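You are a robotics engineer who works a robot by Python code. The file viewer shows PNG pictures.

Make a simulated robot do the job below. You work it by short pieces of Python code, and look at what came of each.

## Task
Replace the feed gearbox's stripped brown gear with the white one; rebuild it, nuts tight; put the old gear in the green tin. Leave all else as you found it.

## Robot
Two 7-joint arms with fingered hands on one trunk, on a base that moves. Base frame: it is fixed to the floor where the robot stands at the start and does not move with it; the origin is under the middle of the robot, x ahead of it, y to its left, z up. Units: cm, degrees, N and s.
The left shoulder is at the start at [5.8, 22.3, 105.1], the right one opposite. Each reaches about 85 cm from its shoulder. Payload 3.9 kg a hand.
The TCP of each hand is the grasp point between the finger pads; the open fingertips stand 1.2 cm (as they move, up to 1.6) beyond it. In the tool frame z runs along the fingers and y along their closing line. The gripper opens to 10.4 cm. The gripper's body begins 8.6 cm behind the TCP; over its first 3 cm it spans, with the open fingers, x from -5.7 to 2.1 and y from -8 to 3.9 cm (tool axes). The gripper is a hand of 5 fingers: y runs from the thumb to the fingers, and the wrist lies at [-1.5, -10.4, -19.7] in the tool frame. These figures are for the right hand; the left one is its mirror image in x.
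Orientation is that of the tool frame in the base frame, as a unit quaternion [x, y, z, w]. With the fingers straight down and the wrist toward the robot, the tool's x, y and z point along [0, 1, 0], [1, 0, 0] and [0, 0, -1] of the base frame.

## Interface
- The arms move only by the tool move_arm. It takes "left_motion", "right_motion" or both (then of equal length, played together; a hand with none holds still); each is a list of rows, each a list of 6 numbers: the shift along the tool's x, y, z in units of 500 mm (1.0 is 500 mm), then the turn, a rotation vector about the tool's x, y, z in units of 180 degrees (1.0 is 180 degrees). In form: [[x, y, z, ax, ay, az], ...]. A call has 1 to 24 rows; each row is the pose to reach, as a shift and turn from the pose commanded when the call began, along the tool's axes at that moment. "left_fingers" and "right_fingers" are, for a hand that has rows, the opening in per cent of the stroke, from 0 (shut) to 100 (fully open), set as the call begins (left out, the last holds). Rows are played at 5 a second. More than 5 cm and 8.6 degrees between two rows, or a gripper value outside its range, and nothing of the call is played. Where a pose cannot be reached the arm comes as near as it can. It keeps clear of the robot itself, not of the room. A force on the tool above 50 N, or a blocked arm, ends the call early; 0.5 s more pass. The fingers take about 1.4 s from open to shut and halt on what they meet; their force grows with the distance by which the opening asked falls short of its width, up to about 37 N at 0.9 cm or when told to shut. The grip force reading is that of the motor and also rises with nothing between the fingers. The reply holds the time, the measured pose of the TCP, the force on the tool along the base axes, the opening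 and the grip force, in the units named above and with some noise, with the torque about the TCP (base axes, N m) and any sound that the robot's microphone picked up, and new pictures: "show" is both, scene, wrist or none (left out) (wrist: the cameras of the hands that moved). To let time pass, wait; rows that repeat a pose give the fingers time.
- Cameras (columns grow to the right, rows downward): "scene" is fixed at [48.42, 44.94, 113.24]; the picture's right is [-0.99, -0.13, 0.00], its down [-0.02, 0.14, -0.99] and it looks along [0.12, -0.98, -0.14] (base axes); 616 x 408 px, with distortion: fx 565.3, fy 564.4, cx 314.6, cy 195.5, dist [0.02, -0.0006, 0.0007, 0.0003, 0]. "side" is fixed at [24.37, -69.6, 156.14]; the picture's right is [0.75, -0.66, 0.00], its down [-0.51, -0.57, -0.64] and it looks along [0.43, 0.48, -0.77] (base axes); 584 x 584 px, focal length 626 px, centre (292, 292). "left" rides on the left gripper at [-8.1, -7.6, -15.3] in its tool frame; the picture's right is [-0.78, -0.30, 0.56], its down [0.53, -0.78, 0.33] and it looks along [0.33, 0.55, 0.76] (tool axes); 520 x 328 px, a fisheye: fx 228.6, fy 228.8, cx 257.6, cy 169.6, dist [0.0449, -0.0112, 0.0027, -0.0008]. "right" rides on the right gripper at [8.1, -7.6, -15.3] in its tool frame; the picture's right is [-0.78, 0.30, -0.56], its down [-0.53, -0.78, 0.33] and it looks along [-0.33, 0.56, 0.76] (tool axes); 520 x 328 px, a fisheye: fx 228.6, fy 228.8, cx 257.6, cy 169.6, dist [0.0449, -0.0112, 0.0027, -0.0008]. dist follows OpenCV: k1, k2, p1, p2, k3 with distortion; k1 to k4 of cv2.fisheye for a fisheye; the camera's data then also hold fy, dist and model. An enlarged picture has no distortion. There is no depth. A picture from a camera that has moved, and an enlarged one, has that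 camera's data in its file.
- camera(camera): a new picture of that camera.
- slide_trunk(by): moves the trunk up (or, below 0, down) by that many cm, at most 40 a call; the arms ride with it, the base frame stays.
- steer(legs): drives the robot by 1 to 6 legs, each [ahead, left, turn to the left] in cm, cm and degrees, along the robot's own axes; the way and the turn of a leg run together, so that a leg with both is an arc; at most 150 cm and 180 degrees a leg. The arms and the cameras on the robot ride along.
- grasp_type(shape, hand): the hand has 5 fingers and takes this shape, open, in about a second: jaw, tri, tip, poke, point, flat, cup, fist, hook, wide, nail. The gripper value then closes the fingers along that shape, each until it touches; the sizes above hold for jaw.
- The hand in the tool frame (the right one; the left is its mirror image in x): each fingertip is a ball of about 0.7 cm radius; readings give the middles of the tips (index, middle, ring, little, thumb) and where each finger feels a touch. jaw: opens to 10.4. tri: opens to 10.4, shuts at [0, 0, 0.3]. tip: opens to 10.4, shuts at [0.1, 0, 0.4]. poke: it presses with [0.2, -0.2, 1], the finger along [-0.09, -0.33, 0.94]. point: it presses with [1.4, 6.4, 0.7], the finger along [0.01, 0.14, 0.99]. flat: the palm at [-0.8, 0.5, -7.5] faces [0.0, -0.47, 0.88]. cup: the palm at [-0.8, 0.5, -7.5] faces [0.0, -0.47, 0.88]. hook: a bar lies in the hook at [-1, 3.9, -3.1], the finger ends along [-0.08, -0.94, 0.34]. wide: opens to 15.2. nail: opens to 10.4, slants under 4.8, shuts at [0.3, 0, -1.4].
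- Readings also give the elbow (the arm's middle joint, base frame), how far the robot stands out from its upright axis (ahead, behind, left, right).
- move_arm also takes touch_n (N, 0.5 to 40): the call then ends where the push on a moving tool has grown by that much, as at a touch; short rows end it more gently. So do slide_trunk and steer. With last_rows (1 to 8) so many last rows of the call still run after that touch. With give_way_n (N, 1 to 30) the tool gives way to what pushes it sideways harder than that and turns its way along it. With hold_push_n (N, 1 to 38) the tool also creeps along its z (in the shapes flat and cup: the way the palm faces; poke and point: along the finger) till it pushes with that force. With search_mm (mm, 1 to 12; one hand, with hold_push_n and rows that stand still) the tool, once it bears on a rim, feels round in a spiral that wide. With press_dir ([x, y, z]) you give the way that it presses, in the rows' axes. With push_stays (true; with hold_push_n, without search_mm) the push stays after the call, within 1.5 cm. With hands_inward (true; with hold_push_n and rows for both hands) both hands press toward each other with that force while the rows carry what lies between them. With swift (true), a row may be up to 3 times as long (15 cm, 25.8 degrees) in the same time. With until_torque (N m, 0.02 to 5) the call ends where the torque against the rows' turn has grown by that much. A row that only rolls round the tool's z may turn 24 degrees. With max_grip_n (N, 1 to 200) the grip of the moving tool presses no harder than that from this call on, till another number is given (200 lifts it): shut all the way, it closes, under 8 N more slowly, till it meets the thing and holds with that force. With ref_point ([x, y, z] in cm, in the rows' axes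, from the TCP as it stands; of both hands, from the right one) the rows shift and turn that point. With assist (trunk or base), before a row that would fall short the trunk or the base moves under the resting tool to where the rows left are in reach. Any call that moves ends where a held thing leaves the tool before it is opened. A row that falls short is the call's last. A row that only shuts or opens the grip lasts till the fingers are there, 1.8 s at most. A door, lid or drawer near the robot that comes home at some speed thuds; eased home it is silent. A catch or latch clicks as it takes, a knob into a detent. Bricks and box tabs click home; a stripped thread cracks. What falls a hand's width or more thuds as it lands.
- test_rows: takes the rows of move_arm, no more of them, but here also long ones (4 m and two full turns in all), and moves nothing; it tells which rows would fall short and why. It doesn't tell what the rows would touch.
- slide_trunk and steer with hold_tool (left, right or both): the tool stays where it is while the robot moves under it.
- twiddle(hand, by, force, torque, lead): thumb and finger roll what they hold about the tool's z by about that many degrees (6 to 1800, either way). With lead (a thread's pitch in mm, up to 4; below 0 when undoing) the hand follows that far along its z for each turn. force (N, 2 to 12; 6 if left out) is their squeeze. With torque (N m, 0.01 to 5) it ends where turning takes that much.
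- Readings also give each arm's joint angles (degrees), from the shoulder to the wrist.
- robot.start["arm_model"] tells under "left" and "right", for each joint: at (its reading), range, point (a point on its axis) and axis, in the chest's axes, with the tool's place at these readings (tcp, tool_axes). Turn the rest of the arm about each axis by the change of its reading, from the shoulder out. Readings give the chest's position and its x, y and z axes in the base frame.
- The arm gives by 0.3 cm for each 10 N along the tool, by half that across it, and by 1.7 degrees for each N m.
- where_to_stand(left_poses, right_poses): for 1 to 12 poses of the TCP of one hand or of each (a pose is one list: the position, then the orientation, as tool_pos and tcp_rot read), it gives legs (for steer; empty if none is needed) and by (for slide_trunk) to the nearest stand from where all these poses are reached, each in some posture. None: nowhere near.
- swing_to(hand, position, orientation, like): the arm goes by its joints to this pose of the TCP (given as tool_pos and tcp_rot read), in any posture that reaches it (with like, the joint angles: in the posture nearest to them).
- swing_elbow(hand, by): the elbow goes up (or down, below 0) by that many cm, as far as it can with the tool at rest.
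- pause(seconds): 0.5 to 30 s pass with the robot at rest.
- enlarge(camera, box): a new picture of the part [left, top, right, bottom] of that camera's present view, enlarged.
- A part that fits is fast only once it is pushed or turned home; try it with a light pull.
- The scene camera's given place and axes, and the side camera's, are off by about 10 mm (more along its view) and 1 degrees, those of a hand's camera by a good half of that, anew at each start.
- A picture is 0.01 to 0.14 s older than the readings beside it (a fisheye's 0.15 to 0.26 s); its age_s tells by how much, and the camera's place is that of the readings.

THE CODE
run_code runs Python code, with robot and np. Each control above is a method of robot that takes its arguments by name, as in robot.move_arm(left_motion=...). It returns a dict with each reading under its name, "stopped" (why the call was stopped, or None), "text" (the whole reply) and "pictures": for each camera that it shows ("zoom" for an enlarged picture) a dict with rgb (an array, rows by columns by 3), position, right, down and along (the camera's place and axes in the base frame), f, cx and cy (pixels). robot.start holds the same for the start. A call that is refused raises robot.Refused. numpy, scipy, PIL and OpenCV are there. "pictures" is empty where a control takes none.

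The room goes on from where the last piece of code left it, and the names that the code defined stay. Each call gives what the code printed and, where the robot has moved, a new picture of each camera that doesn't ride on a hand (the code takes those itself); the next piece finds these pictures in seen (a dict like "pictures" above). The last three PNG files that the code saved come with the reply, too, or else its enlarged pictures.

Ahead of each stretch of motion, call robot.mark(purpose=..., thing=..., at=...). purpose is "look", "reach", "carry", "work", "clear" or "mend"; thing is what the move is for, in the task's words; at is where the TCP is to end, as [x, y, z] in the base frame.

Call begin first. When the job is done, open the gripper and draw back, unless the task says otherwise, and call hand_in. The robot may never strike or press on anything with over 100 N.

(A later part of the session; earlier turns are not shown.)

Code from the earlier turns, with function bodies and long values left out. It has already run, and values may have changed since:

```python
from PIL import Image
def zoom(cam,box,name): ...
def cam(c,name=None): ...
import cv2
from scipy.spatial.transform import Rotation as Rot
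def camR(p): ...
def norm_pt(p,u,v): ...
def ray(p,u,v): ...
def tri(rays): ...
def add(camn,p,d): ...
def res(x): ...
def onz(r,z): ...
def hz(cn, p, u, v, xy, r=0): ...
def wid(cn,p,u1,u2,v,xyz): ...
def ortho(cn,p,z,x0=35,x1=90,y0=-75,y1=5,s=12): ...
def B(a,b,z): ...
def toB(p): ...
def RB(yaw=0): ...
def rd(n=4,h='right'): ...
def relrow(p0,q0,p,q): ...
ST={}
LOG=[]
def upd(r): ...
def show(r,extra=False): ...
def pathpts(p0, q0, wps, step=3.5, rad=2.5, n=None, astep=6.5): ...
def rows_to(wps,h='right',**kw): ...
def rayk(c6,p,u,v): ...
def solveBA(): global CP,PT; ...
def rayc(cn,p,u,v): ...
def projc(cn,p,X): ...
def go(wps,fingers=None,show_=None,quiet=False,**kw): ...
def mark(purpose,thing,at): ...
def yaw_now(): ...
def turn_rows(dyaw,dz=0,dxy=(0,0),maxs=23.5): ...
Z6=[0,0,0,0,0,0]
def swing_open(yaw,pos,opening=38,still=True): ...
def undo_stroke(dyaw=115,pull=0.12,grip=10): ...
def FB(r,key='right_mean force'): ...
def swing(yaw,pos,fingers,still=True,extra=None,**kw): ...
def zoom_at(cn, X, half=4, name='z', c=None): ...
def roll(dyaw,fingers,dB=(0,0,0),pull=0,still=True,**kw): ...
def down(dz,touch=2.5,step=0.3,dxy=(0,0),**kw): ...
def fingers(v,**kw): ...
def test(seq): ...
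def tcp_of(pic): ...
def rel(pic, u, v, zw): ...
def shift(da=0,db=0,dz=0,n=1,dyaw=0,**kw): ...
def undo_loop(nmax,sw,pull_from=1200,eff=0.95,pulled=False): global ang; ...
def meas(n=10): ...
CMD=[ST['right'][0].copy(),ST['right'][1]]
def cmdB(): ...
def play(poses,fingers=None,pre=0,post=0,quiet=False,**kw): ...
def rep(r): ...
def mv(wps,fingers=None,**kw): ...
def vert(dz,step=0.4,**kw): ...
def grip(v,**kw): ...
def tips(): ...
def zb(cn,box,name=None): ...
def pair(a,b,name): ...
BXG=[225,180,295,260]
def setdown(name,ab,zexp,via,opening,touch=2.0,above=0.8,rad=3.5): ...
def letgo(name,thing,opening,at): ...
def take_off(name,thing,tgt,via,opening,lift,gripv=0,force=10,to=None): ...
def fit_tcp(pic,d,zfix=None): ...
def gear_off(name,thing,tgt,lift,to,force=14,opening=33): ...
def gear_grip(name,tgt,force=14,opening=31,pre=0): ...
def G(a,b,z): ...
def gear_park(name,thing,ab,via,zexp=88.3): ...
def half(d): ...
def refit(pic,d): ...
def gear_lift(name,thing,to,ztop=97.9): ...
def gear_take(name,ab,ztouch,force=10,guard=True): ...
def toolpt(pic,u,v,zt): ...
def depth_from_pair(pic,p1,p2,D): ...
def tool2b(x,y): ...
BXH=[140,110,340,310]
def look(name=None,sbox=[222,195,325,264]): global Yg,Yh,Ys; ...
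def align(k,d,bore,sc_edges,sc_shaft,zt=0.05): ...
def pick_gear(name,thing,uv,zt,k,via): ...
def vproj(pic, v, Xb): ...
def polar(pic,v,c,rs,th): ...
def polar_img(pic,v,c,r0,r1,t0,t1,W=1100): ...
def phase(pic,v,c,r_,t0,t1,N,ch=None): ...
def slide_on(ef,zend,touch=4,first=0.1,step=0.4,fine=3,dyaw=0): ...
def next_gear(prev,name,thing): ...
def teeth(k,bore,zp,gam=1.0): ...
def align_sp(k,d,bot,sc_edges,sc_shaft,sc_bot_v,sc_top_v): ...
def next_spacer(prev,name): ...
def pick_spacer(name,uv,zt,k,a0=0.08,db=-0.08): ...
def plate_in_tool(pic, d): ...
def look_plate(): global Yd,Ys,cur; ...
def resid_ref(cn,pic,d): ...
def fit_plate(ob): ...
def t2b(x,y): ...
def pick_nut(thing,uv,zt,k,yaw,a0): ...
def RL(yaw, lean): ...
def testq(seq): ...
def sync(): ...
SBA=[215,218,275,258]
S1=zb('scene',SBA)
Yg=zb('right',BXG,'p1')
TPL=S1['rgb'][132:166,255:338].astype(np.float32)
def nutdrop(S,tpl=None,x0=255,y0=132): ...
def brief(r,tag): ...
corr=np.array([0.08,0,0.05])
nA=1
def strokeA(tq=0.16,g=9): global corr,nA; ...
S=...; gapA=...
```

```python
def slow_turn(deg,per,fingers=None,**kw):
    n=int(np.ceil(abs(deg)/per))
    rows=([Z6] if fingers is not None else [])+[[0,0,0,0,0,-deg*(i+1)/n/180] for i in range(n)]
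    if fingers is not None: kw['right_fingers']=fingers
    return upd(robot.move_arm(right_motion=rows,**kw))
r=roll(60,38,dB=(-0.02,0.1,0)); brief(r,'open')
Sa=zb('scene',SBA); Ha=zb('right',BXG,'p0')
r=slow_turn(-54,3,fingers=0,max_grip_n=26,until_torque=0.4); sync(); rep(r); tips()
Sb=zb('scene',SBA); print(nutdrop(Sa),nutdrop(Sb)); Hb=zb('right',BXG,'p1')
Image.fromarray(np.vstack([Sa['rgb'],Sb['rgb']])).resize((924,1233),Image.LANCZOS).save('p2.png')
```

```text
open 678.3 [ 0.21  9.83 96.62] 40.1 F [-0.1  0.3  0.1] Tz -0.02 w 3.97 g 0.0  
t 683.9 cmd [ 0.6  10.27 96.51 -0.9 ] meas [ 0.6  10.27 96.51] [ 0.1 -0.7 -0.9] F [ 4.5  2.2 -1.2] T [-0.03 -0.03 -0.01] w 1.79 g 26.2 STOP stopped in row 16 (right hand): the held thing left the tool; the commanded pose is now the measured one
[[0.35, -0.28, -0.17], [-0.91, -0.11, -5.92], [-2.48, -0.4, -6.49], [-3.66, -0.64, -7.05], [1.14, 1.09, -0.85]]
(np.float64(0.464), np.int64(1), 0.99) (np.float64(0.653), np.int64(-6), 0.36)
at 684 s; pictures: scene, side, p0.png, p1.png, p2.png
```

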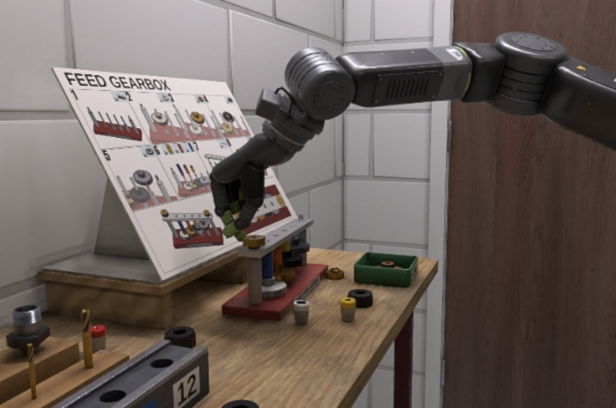

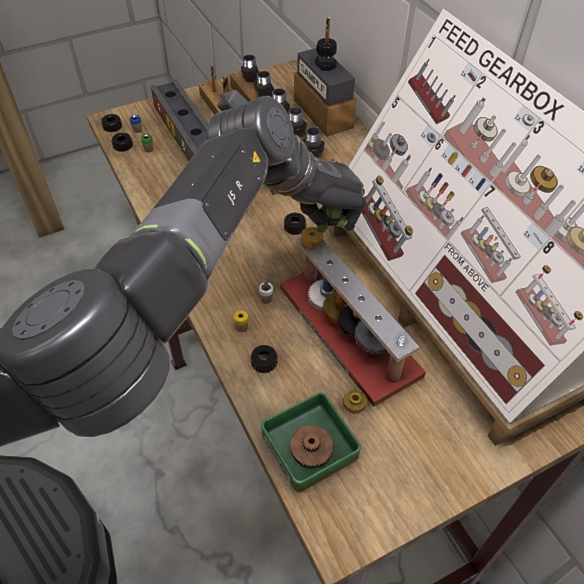

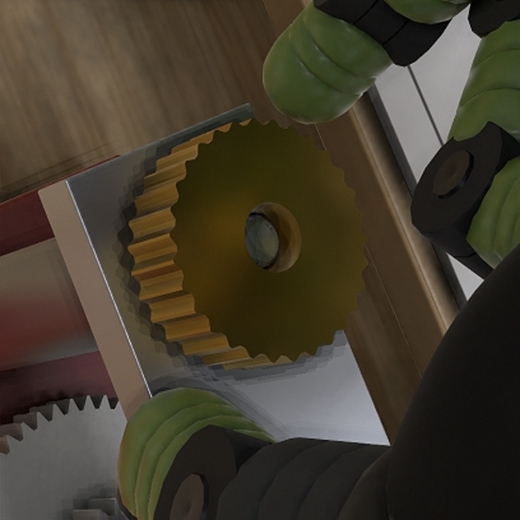

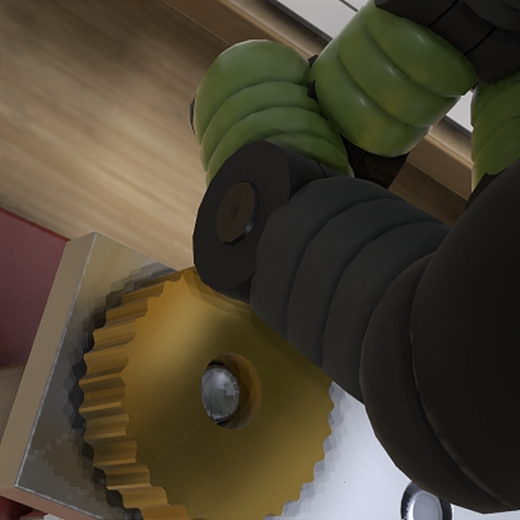

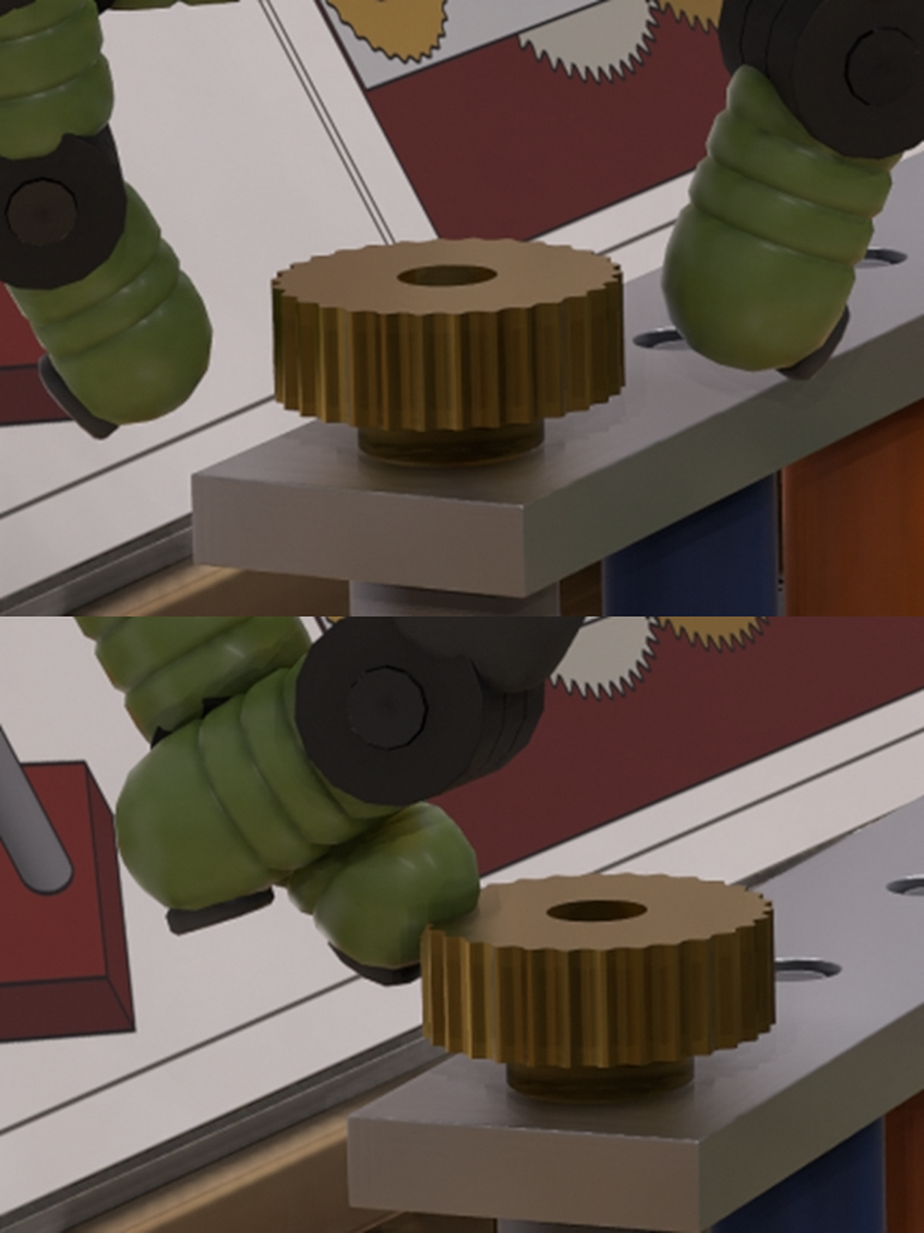

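```python
z1=zoom_at('side',B(-3,0,90),half=17,name=None); Image.fromarray(z1['rgb']).resize((1168,1168),Image.LANCZOS).save('p0.png')
z2=zb('scene',[200,205,380,325]); Image.fromarray(z2['rgb']).resize((1232,822),Image.LANCZOS).save('p1.png')
Yh=zb('right',BXH); Image.fromarray(Yh['rgb']).resize((1040,1040),Image.LANCZOS).save('p2.png')
print(ST['r']['text'])
```

```text
t: 683.9
left_tool_pos: [30.93, 20.27, 104.31]
left_tcp_rot: [0.707, 0.707, -0.001, -0.001]
left_force: [0.6, 0.3, -0.3]
left_ft_torque: [-0.01, 0.01, -0.02]
left_gripper_width: 10.36
left_grasp_force: 0.0
left_shape: jaw
left_fingertips: [[-0.56, 5.85, 0.32], [1.1, 5.89, 0.39], [2.77, 5.98, 0.02], [4.27, 5.74, -1.92], [0.0, -5.93, 0.2]]
left_joint angles: [133.6, 62.6, -68.1, 142.5, -75.8, 102.7, -98.8]
left_elbow: [19.22, 50.57, 114.74]
right_tool_pos: [68.12, -27.14, 96.51]
right_tcp_rot: [0.793, 0.61, 0.005, 0.003]
right_force: [4.9, 1.1, -1.2]
right_ft_torque: [-0.04, -0.02, -0.01]
right_gripper_width: 1.79
right_grasp_force: 26.2
right_shape: tip
right_fingertips: [[0.35, -0.28, -0.17], [-0.91, -0.11, -5.92], [-2.48, -0.4, -6.49], [-3.66, -0.64, -7.05], [1.14, 1.09, -0.85]]
right_joint angles: [-49.0, 144.6, 57.9, 74.3, 87.5, -60.5, 54.8]
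right_elbow: [29.95, -39.63, 118.06]
right joints allow a turn about the tool's z of: [20.0, -70.0]
trunk travel left (down, up): [-16.9, 22.3]
robot x, y, heading: [-0.08, -0.1, 0.2]
stands out: [72.3, 42.5, 57.4, 47.8]
chest position: [2.36, 0.04, 105.26]
chest axes: [[0.9846, -0.0002, -0.1749], [0.0001, 1.0, -0.0002], [0.1749, 0.0002, 0.9846]]
stopped in row 16 (right hand): the held thing left the tool; the commanded pose is now the measured one
at 685 s; pictures: p0.png, p1.png, p2.png
```

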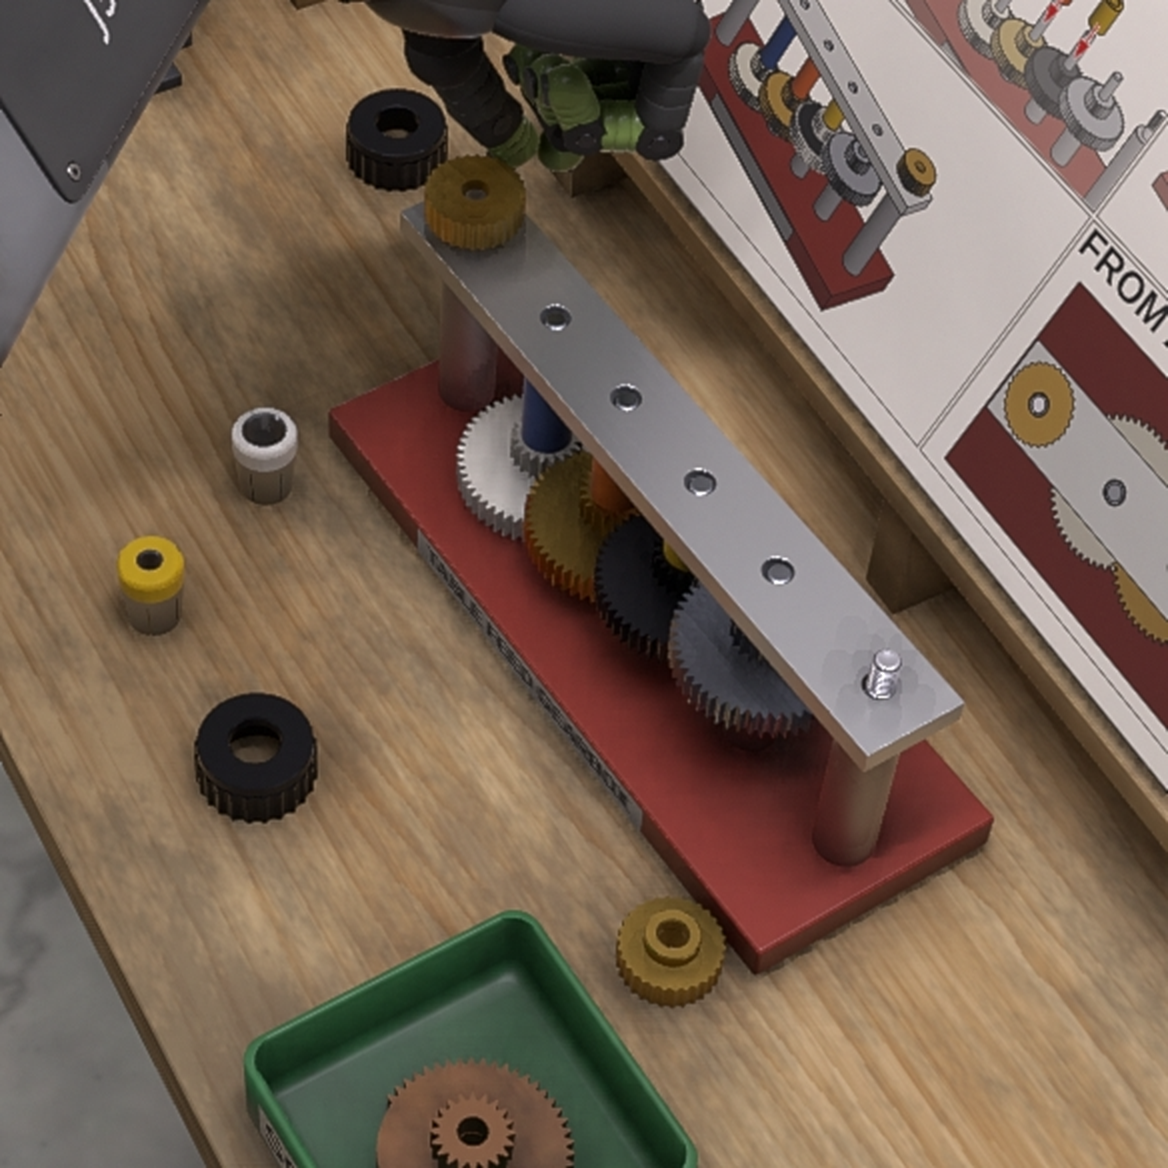

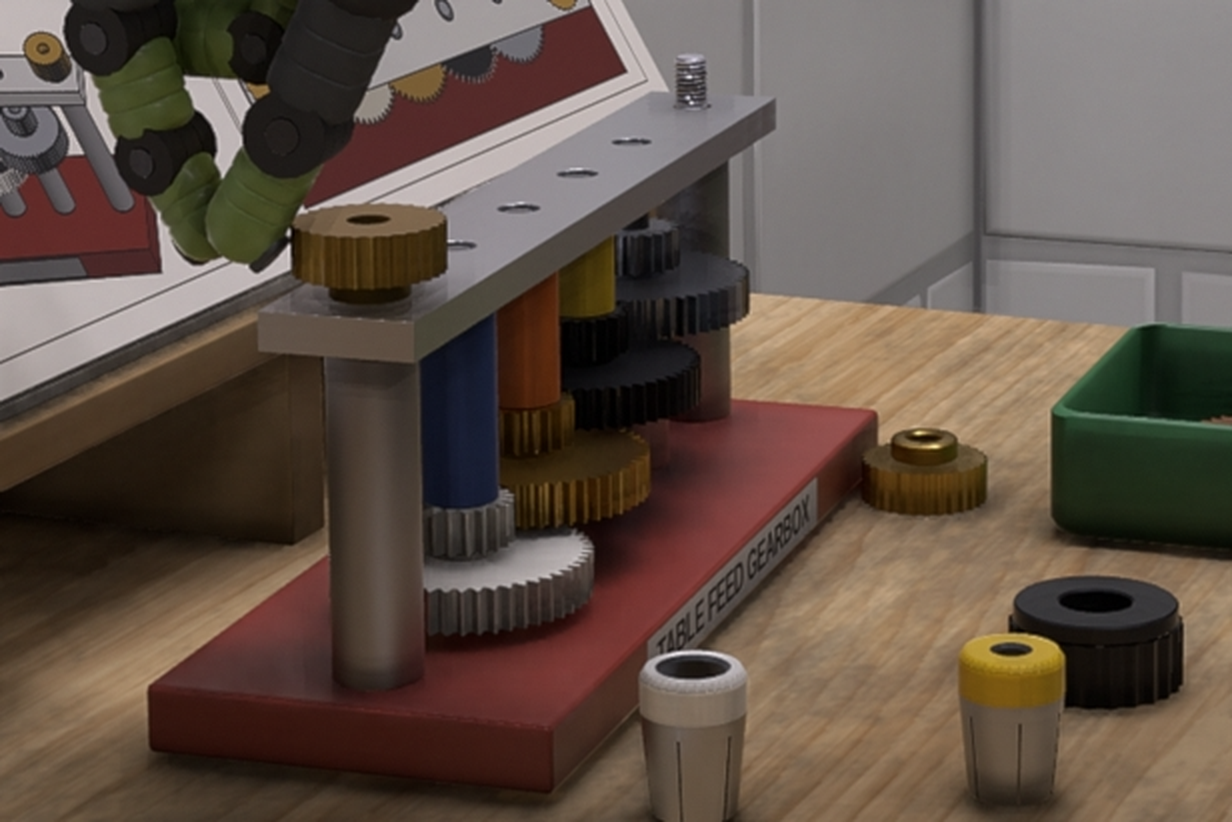

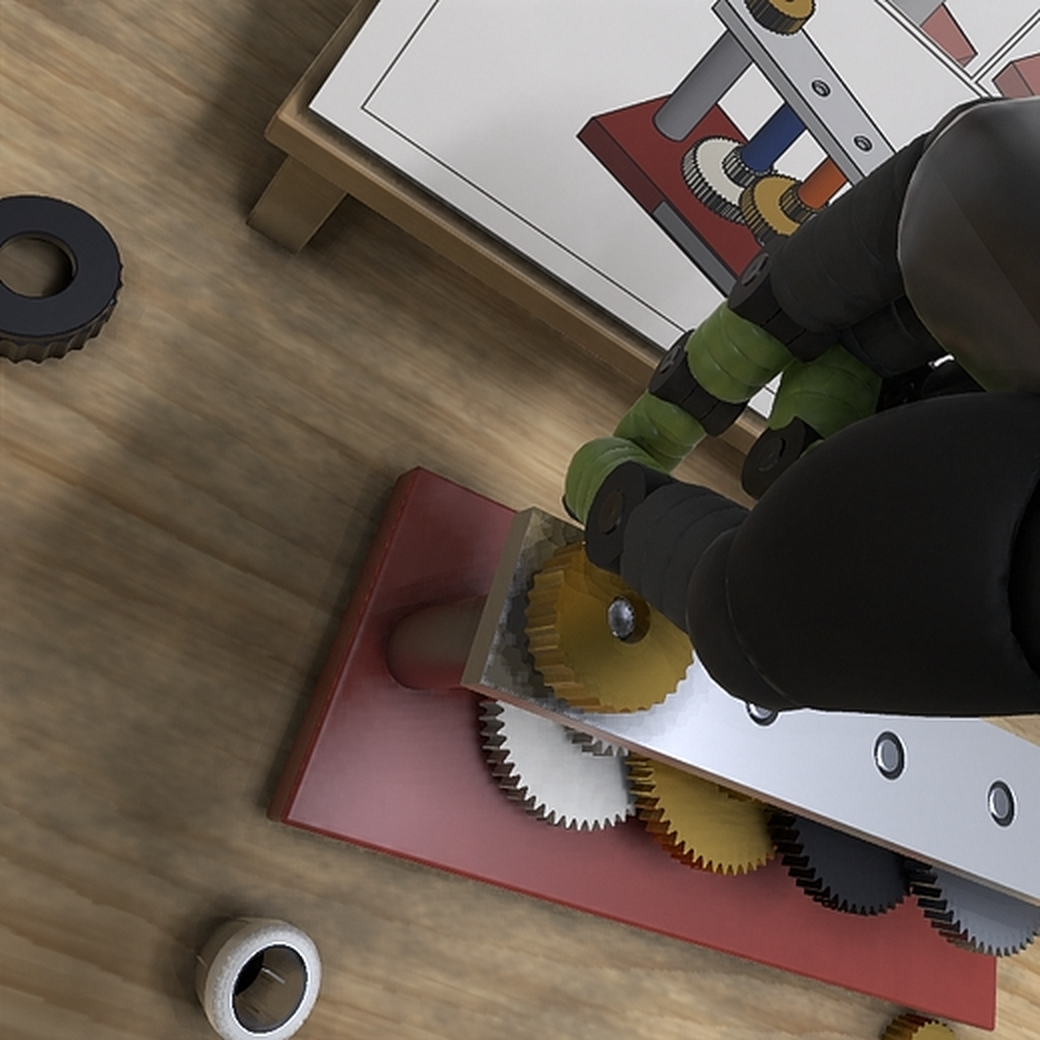

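```python
def S3(p,u,v,z,k=2): return toB(onz(rayc('side',p,u/k,v/k),z)).round(2)
print('nutA',S3(z1,475,188,96.8),'holes',[S3(z1,*uv,95.3) for uv in [(556,317),(626,397),(700,482),(778,571)]],'studB',S3(z1,887,660,96.43))
print('base',S3(z1,331,411,87.57),S3(z1,758,946,87.57),S3(z1,992,818,87.57))
print('nutB',S3(z1,672,932,87.7))
print('collet',S3(z1,265,428,88.9),S3(z1,151,558,88.9))
for nm,(us,vs),(uc,vc) in [('nutA',(475,188),(369,218)),('studB',(887,660),(691,57)),('corner',(331,411),(553,731)),('cornerB',(758,946),(878,411)),('nutB',(672,932),(925,436))]:
    x,e=tri([rayc('side',z1,us/2,vs/2),rayc('scene',z2,uc/2,vc/2)]); print(nm,toB(x).round(2),np.round(e,2))
print('hand: nut',rel(Yh,627/2,617/2,96.8)[0],'holes',rel(Yh,889/2,755/2,95.3)[0],rel(Yh,1001/2,804/2,95.3)[0],'base',rel(Yh,285/2,819/2,87.57)[0],rel(Yh,420/2,468/2,87.57)[0],rel(Yh,995/2,1027/2,87.57)[0])
```

```text
nutA [-1.51 10.07 96.8 ] holes [array([-1.15,  5.65, 95.3 ]), array([-0.88,  2.06, 95.3 ]), array([-0.61, -1.56, 95.3 ]), array([-0.33, -5.17, 95.3 ])] studB [ 7.000e-02 -9.590e+00  9.643e+01]
base [-5.71 11.31 87.57] [ -3.83 -11.35  87.57] [  4.33 -10.82  87.57]
nutB [-5.77 -9.96 87.7 ]
collet [-8.35 10.59 88.9 ] [-13.59   7.53  88.9 ]
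nutA [-1.55 10.03 96.82] [0.03 0.03]
studB [ 5.000e-02 -9.610e+00  9.647e+01] [0. 0.]
corner [-5.79 11.26 87.59] [0.07 0.07]
cornerB [ -3.94 -11.43  87.69] [0.06 0.06]
nutB [-5.74 -9.92 87.61] [0.01 0.01]
hand: nut [-1.37255623 10.06689241 96.8       ] holes [-0.70782054  2.0175606  95.3       ] [-0.4337908  -1.63771401 95.3       ] base [-5.57314978 11.18775816 87.57      ] [ 2.64500956 11.81373088 87.57      ] [ -3.6826187  -11.96415776  87.57      ]
at 685 s; pictures: none, as the robot has not moved
```

```python
mark('mend','nut',B(-1.28,10.17,96.65))
r=mv([(B(0.8,10.27,98.3),CMD[1]),(B(-1.28,10.17,98.8),RB(35))],rad=1.0,step=1.0,max_grip_n=14)
r=upd(robot.grasp_type(shape='tri',hand='right'))
r=play([(B(-1.28,10.17,98.8-0.6*f),CMD[1]) for f in (0.2,0.5,0.8,1,1)],fingers=42); tips()
look(sbox=[222,218,282,258])
```

```text
t 688.1 cmd [-1.28 10.17 98.8  35.  ] meas [-1.46 10.02 98.96] [-0.1  0.3 35.1] F [0.  0.2 0. ] T [-0.    0.02 -0.01] w 0.0 g 14.2 
t 690.8 cmd [-1.28 10.17 98.2  35.  ] meas [-1.49  9.97 98.13] [-0.1  0.3 35.1] F [-0.4  0.5 -0.1] T [0.02 0.   0.01] w 4.37 g 0.0 
[[0.91, 2.9, 0.38], [-0.95, 2.7, 0.41], [-2.58, -0.69, -5.55], [-3.6, -0.77, -6.17], [0.04, -2.98, 0.31]]
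at 691 s; pictures: scene, side, p0.png, p1.png, p2.png
```

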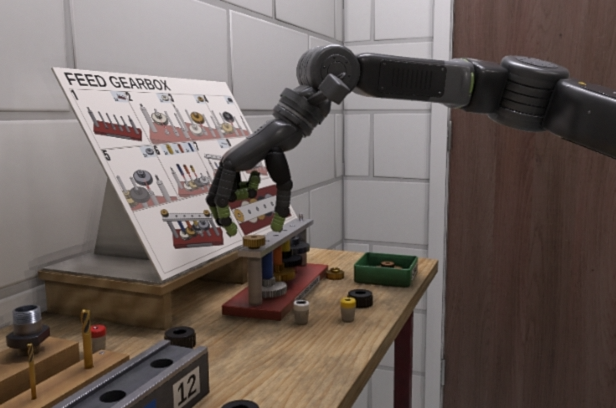

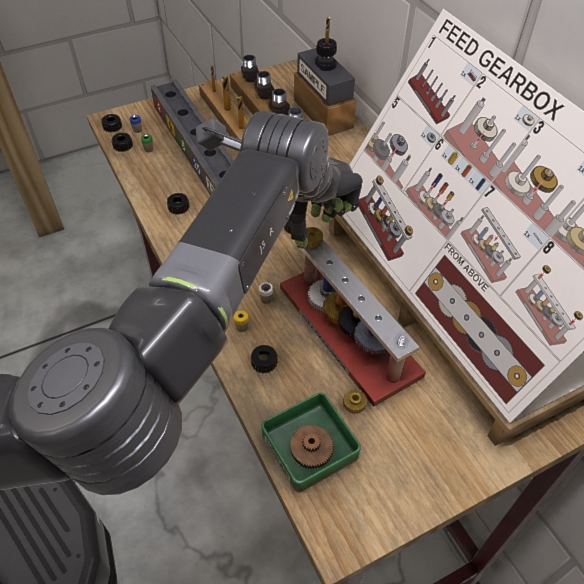

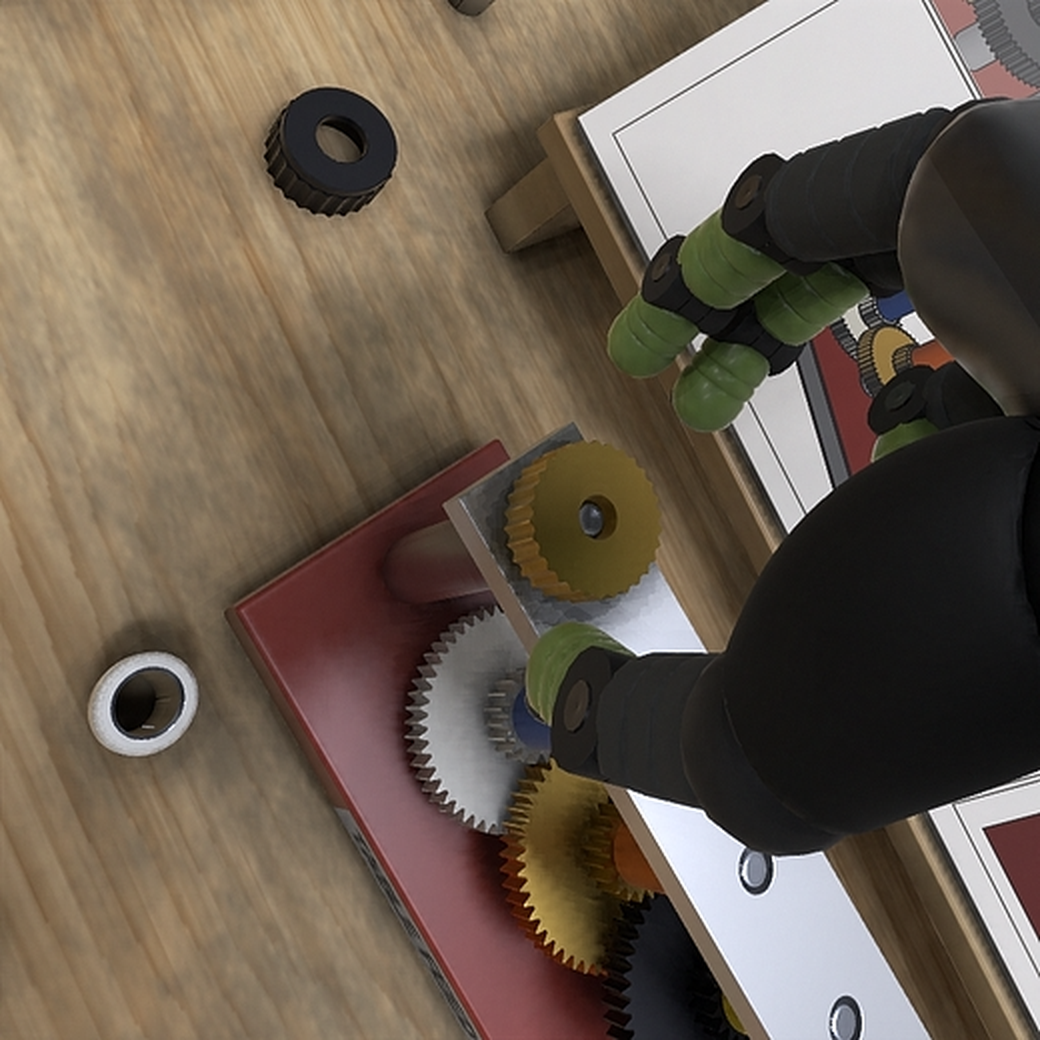

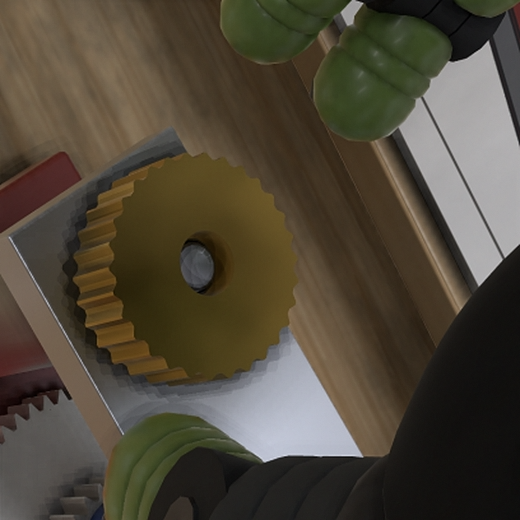

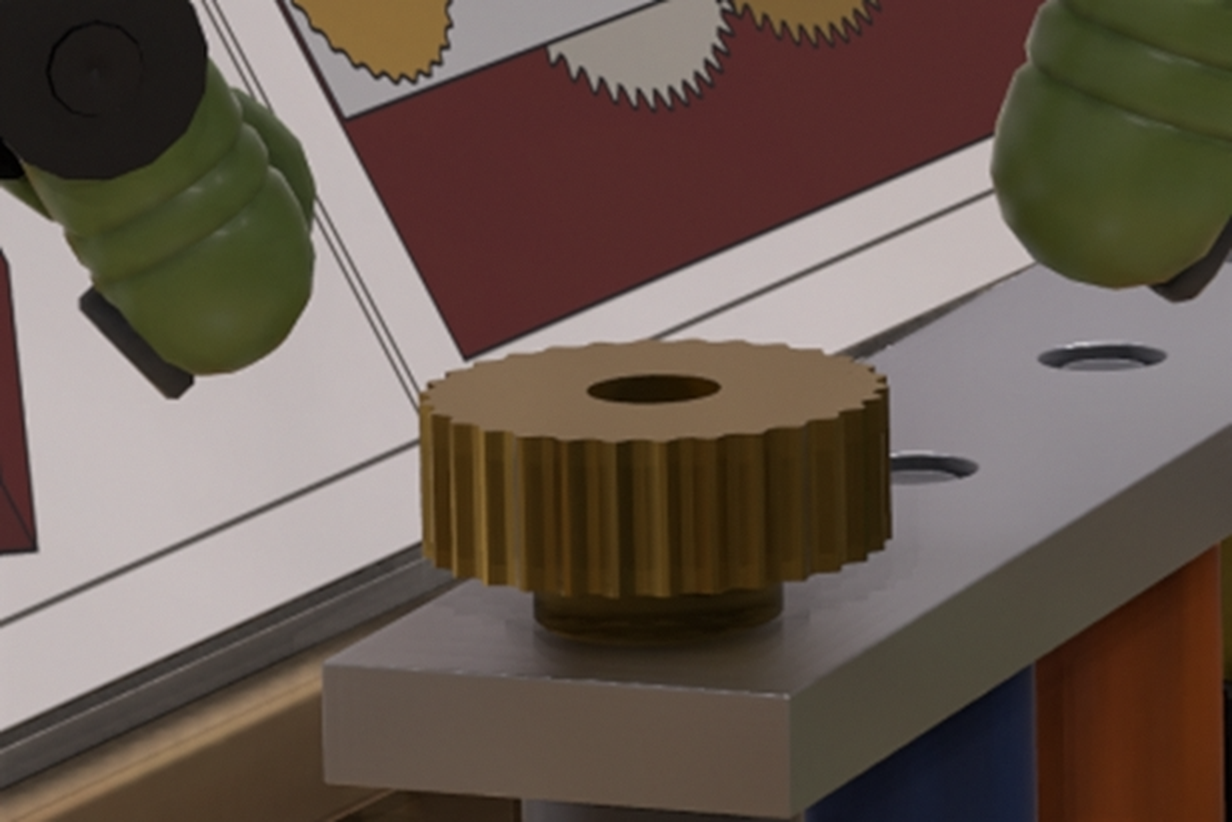

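```python
tp=toolpt(Yg,207,263,1.38); print(tp)
c=cmdB(); ab=c[:2]+t2b(tp[0]-0.0,tp[1]+0.12); q=CMD[1]; zg=96.65
r=play([(B(*ab,c[2]-(c[2]-zg)*f),q) for f in (0.3,0.75,1)])
Ha=zb('right',BXG,'p0'); Sa=zb('scene',[222,218,282,258]); print(toolpt(Ha,266,246,-0.18))
mark('work','nut',B(*ab,zg))
r=play([],fingers=0,pre=3,max_grip_n=14); tips()
Hb=zb('right',BXG,'p1'); Sb=zb('scene',[222,218,282,258])
Image.fromarray(np.vstack([Sa['rgb'],Sb['rgb']])).resize((924,1233),Image.LANCZOS).save('p2.png')
```

```text
[-0.06905739 -0.07124803  1.38      ]
t 691.8 cmd [-1.2  10.14 96.65 35.  ] meas [-1.36 10.09 96.83] [-0.1  0.3 35.1] F [0.7 0.8 0.5] T [ 0.01 -0.01  0.01] w 4.46 g 0.1 
[ 0.04239182 -0.15161139 -0.18      ]
t 693.7 cmd [-1.2  10.14 96.65 35.  ] meas [-1.36 10.07 96.82] [-0.1  0.3 35.1] F [ 0.3 -0.   0.2] T [-0.01 -0.02  0.01] w 2.17 g 9.3 
      touch [[0.69, 1.12, 0.37], [-0.71, 1.17, 0.45], None, None, [0.05, -1.44, 0.25]]
[[0.95, 1.63, 0.31], [-0.88, 1.69, 0.42], [-2.52, -0.71, -6.01], [-3.62, -0.77, -6.57], [-0.01, -2.01, 0.33]]
at 694 s; pictures: scene, side, p0.png, p1.png, p2.png
```

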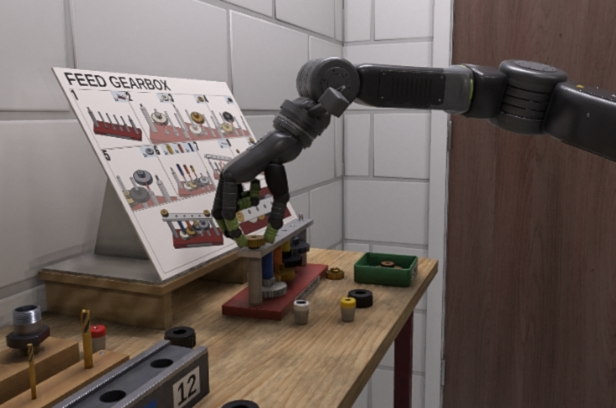

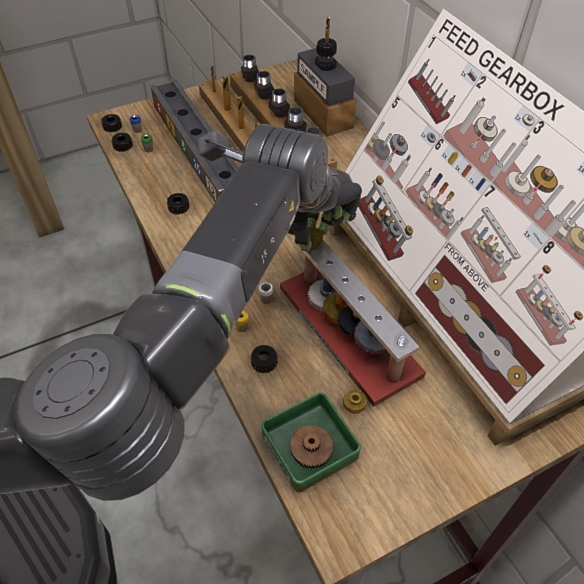

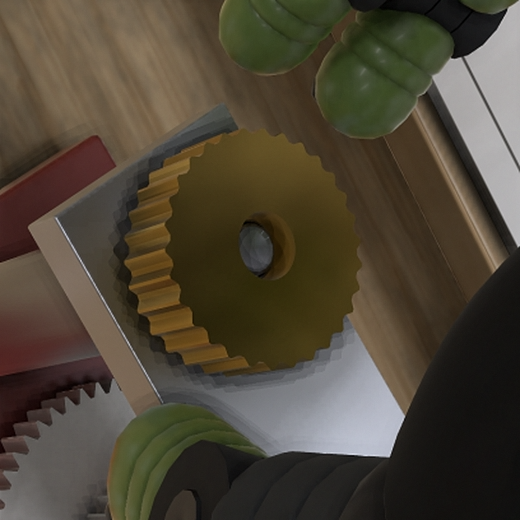

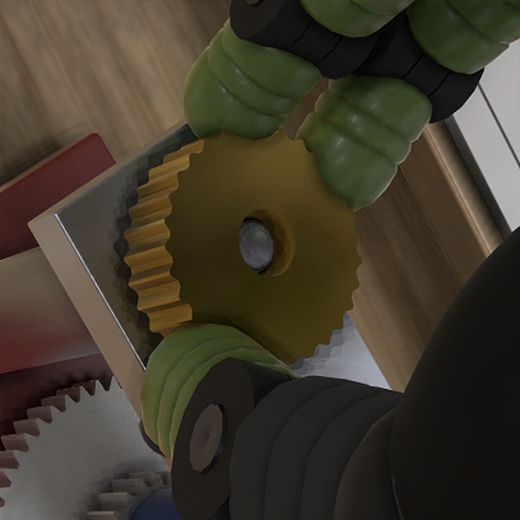

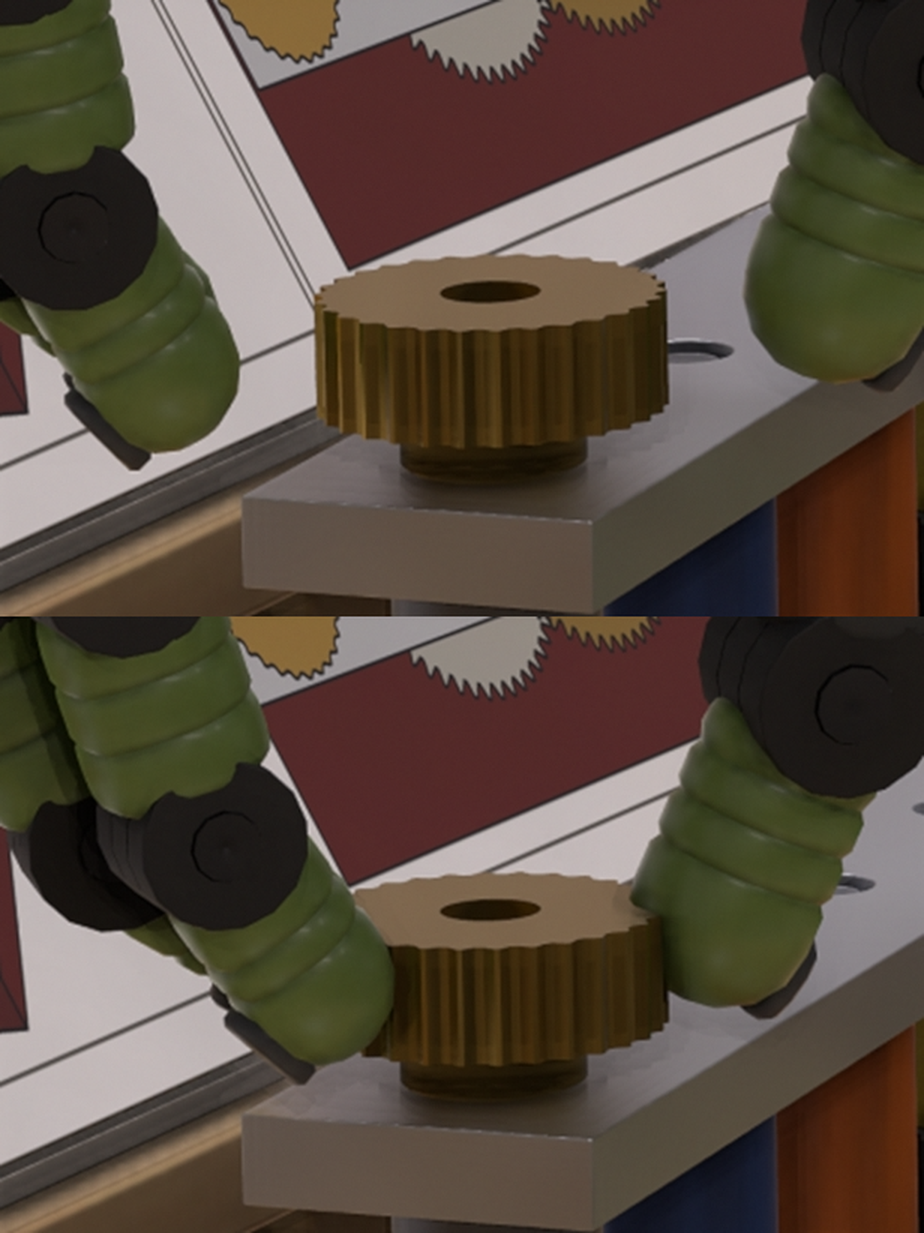

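```python
SBA2=[222,218,282,258]
def turn_probe(deg,per=3,tq=0.25,**kw):
    n=int(np.ceil(abs(deg)/per))
    rows=[[0,0,0,0,0,-deg*(i+1)/n/180] for i in range(n)]
    r=upd(robot.move_arm(right_motion=rows,until_torque=tq,**kw))
    CMD[:]=[CMD[0],Rot.from_rotvec([0,0,np.radians(deg)])*CMD[1]] if not r['stopped'] else [CMD[0],ST['right'][1]]
    rep(r); print(np.array(r['right_fingertips'])[[0,1,4]].tolist()); return r
r=turn_probe(-15)
Hc=zb('right',BXG,'p1'); Sc=zb('scene',SBA2)
Image.fromarray(np.vstack([Sb['rgb'][130:370],Sc['rgb'][130:370]])).resize((1232,960),Image.LANCZOS).save('p2.png')
```

```text
t 695.2 cmd [-1.2  10.14 96.65 20.  ] meas [-1.48 10.2  96.76] [ 0.   0.  20.2] F [-1.6  3.2  0. ] T [ 0.06 -0.    0.1 ] w 2.06 g 14.4 
      touch [[0.67, 1.13, 0.35], [-0.72, 1.27, 0.4], None, None, [-0.07, -1.54, 0.24]]
[[0.96, 1.64, 0.37], [-0.8, 1.67, 0.36], [-0.09, -2.03, 0.27]]
at 695 s; pictures: scene, side, p1.png, p2.png
```

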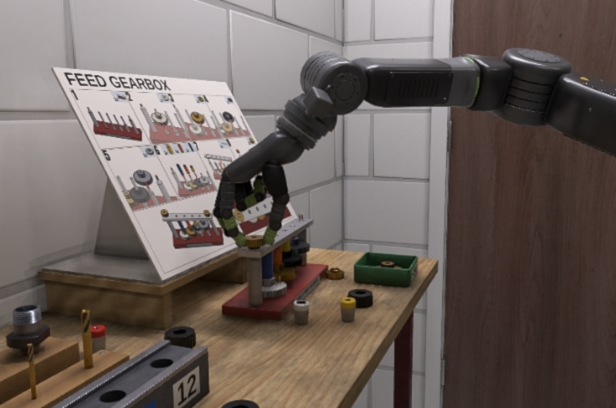

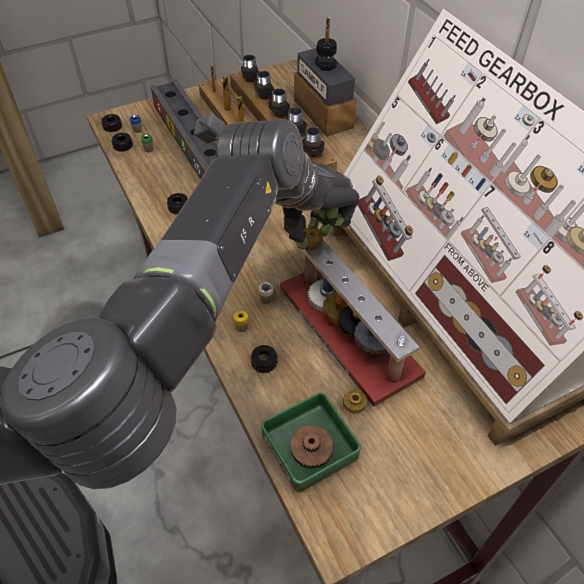

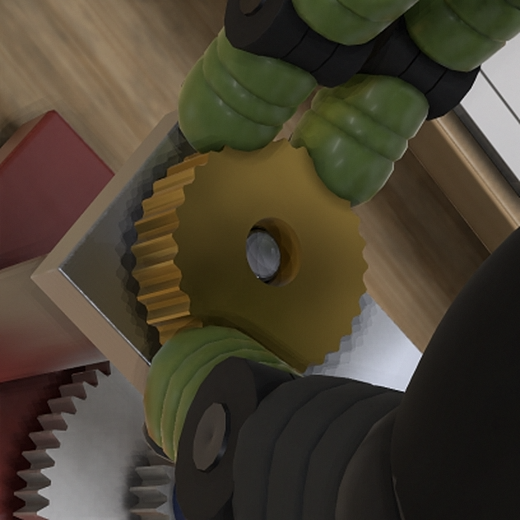

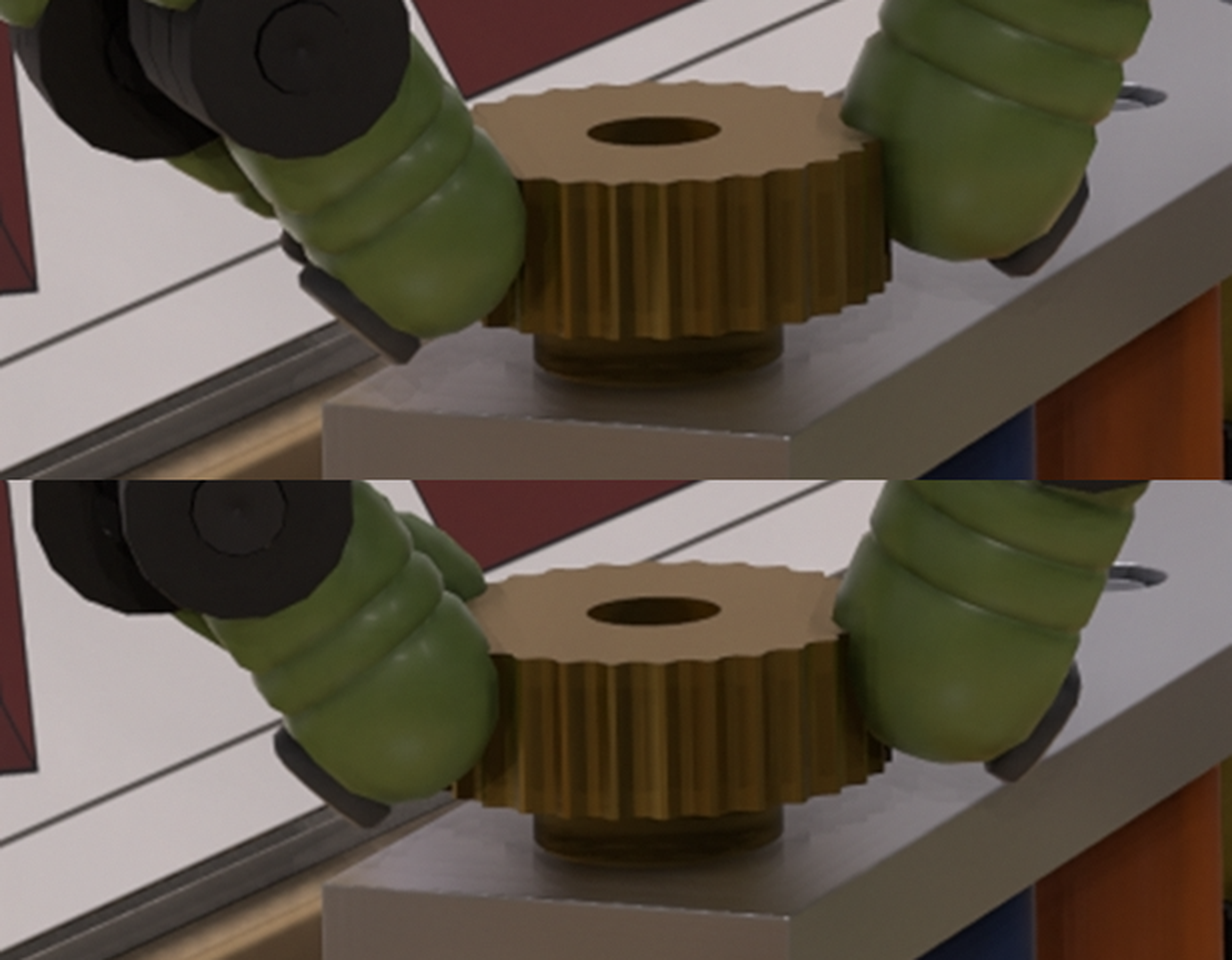

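```python
r=turn_probe(-5.5,per=2)
Hd=zb('right',BXG,'p1'); Sd=zb('scene',SBA2)
Image.fromarray(np.vstack([Sc['rgb'][130:370],Sd['rgb'][130:370]])).resize((1232,960),Image.LANCZOS).save('p2.png')
```

```text
t 696.3 cmd [-1.2  10.14 96.65 14.5 ] meas [-1.46 10.19 96.77] [-0.3 -0.1 14.9] F [0.5 3.  0. ] T [ 0.03 -0.    0.14] w 2.04 g 13.6 
      touch [[0.8, 1.13, 0.44], [-0.59, 1.37, 0.37], None, None, [-0.08, -1.46, 0.31]]
[[0.96, 1.64, 0.37], [-0.8, 1.77, 0.36], [-0.09, -2.03, 0.27]]
at 696 s; pictures: scene, side, p1.png, p2.png
```

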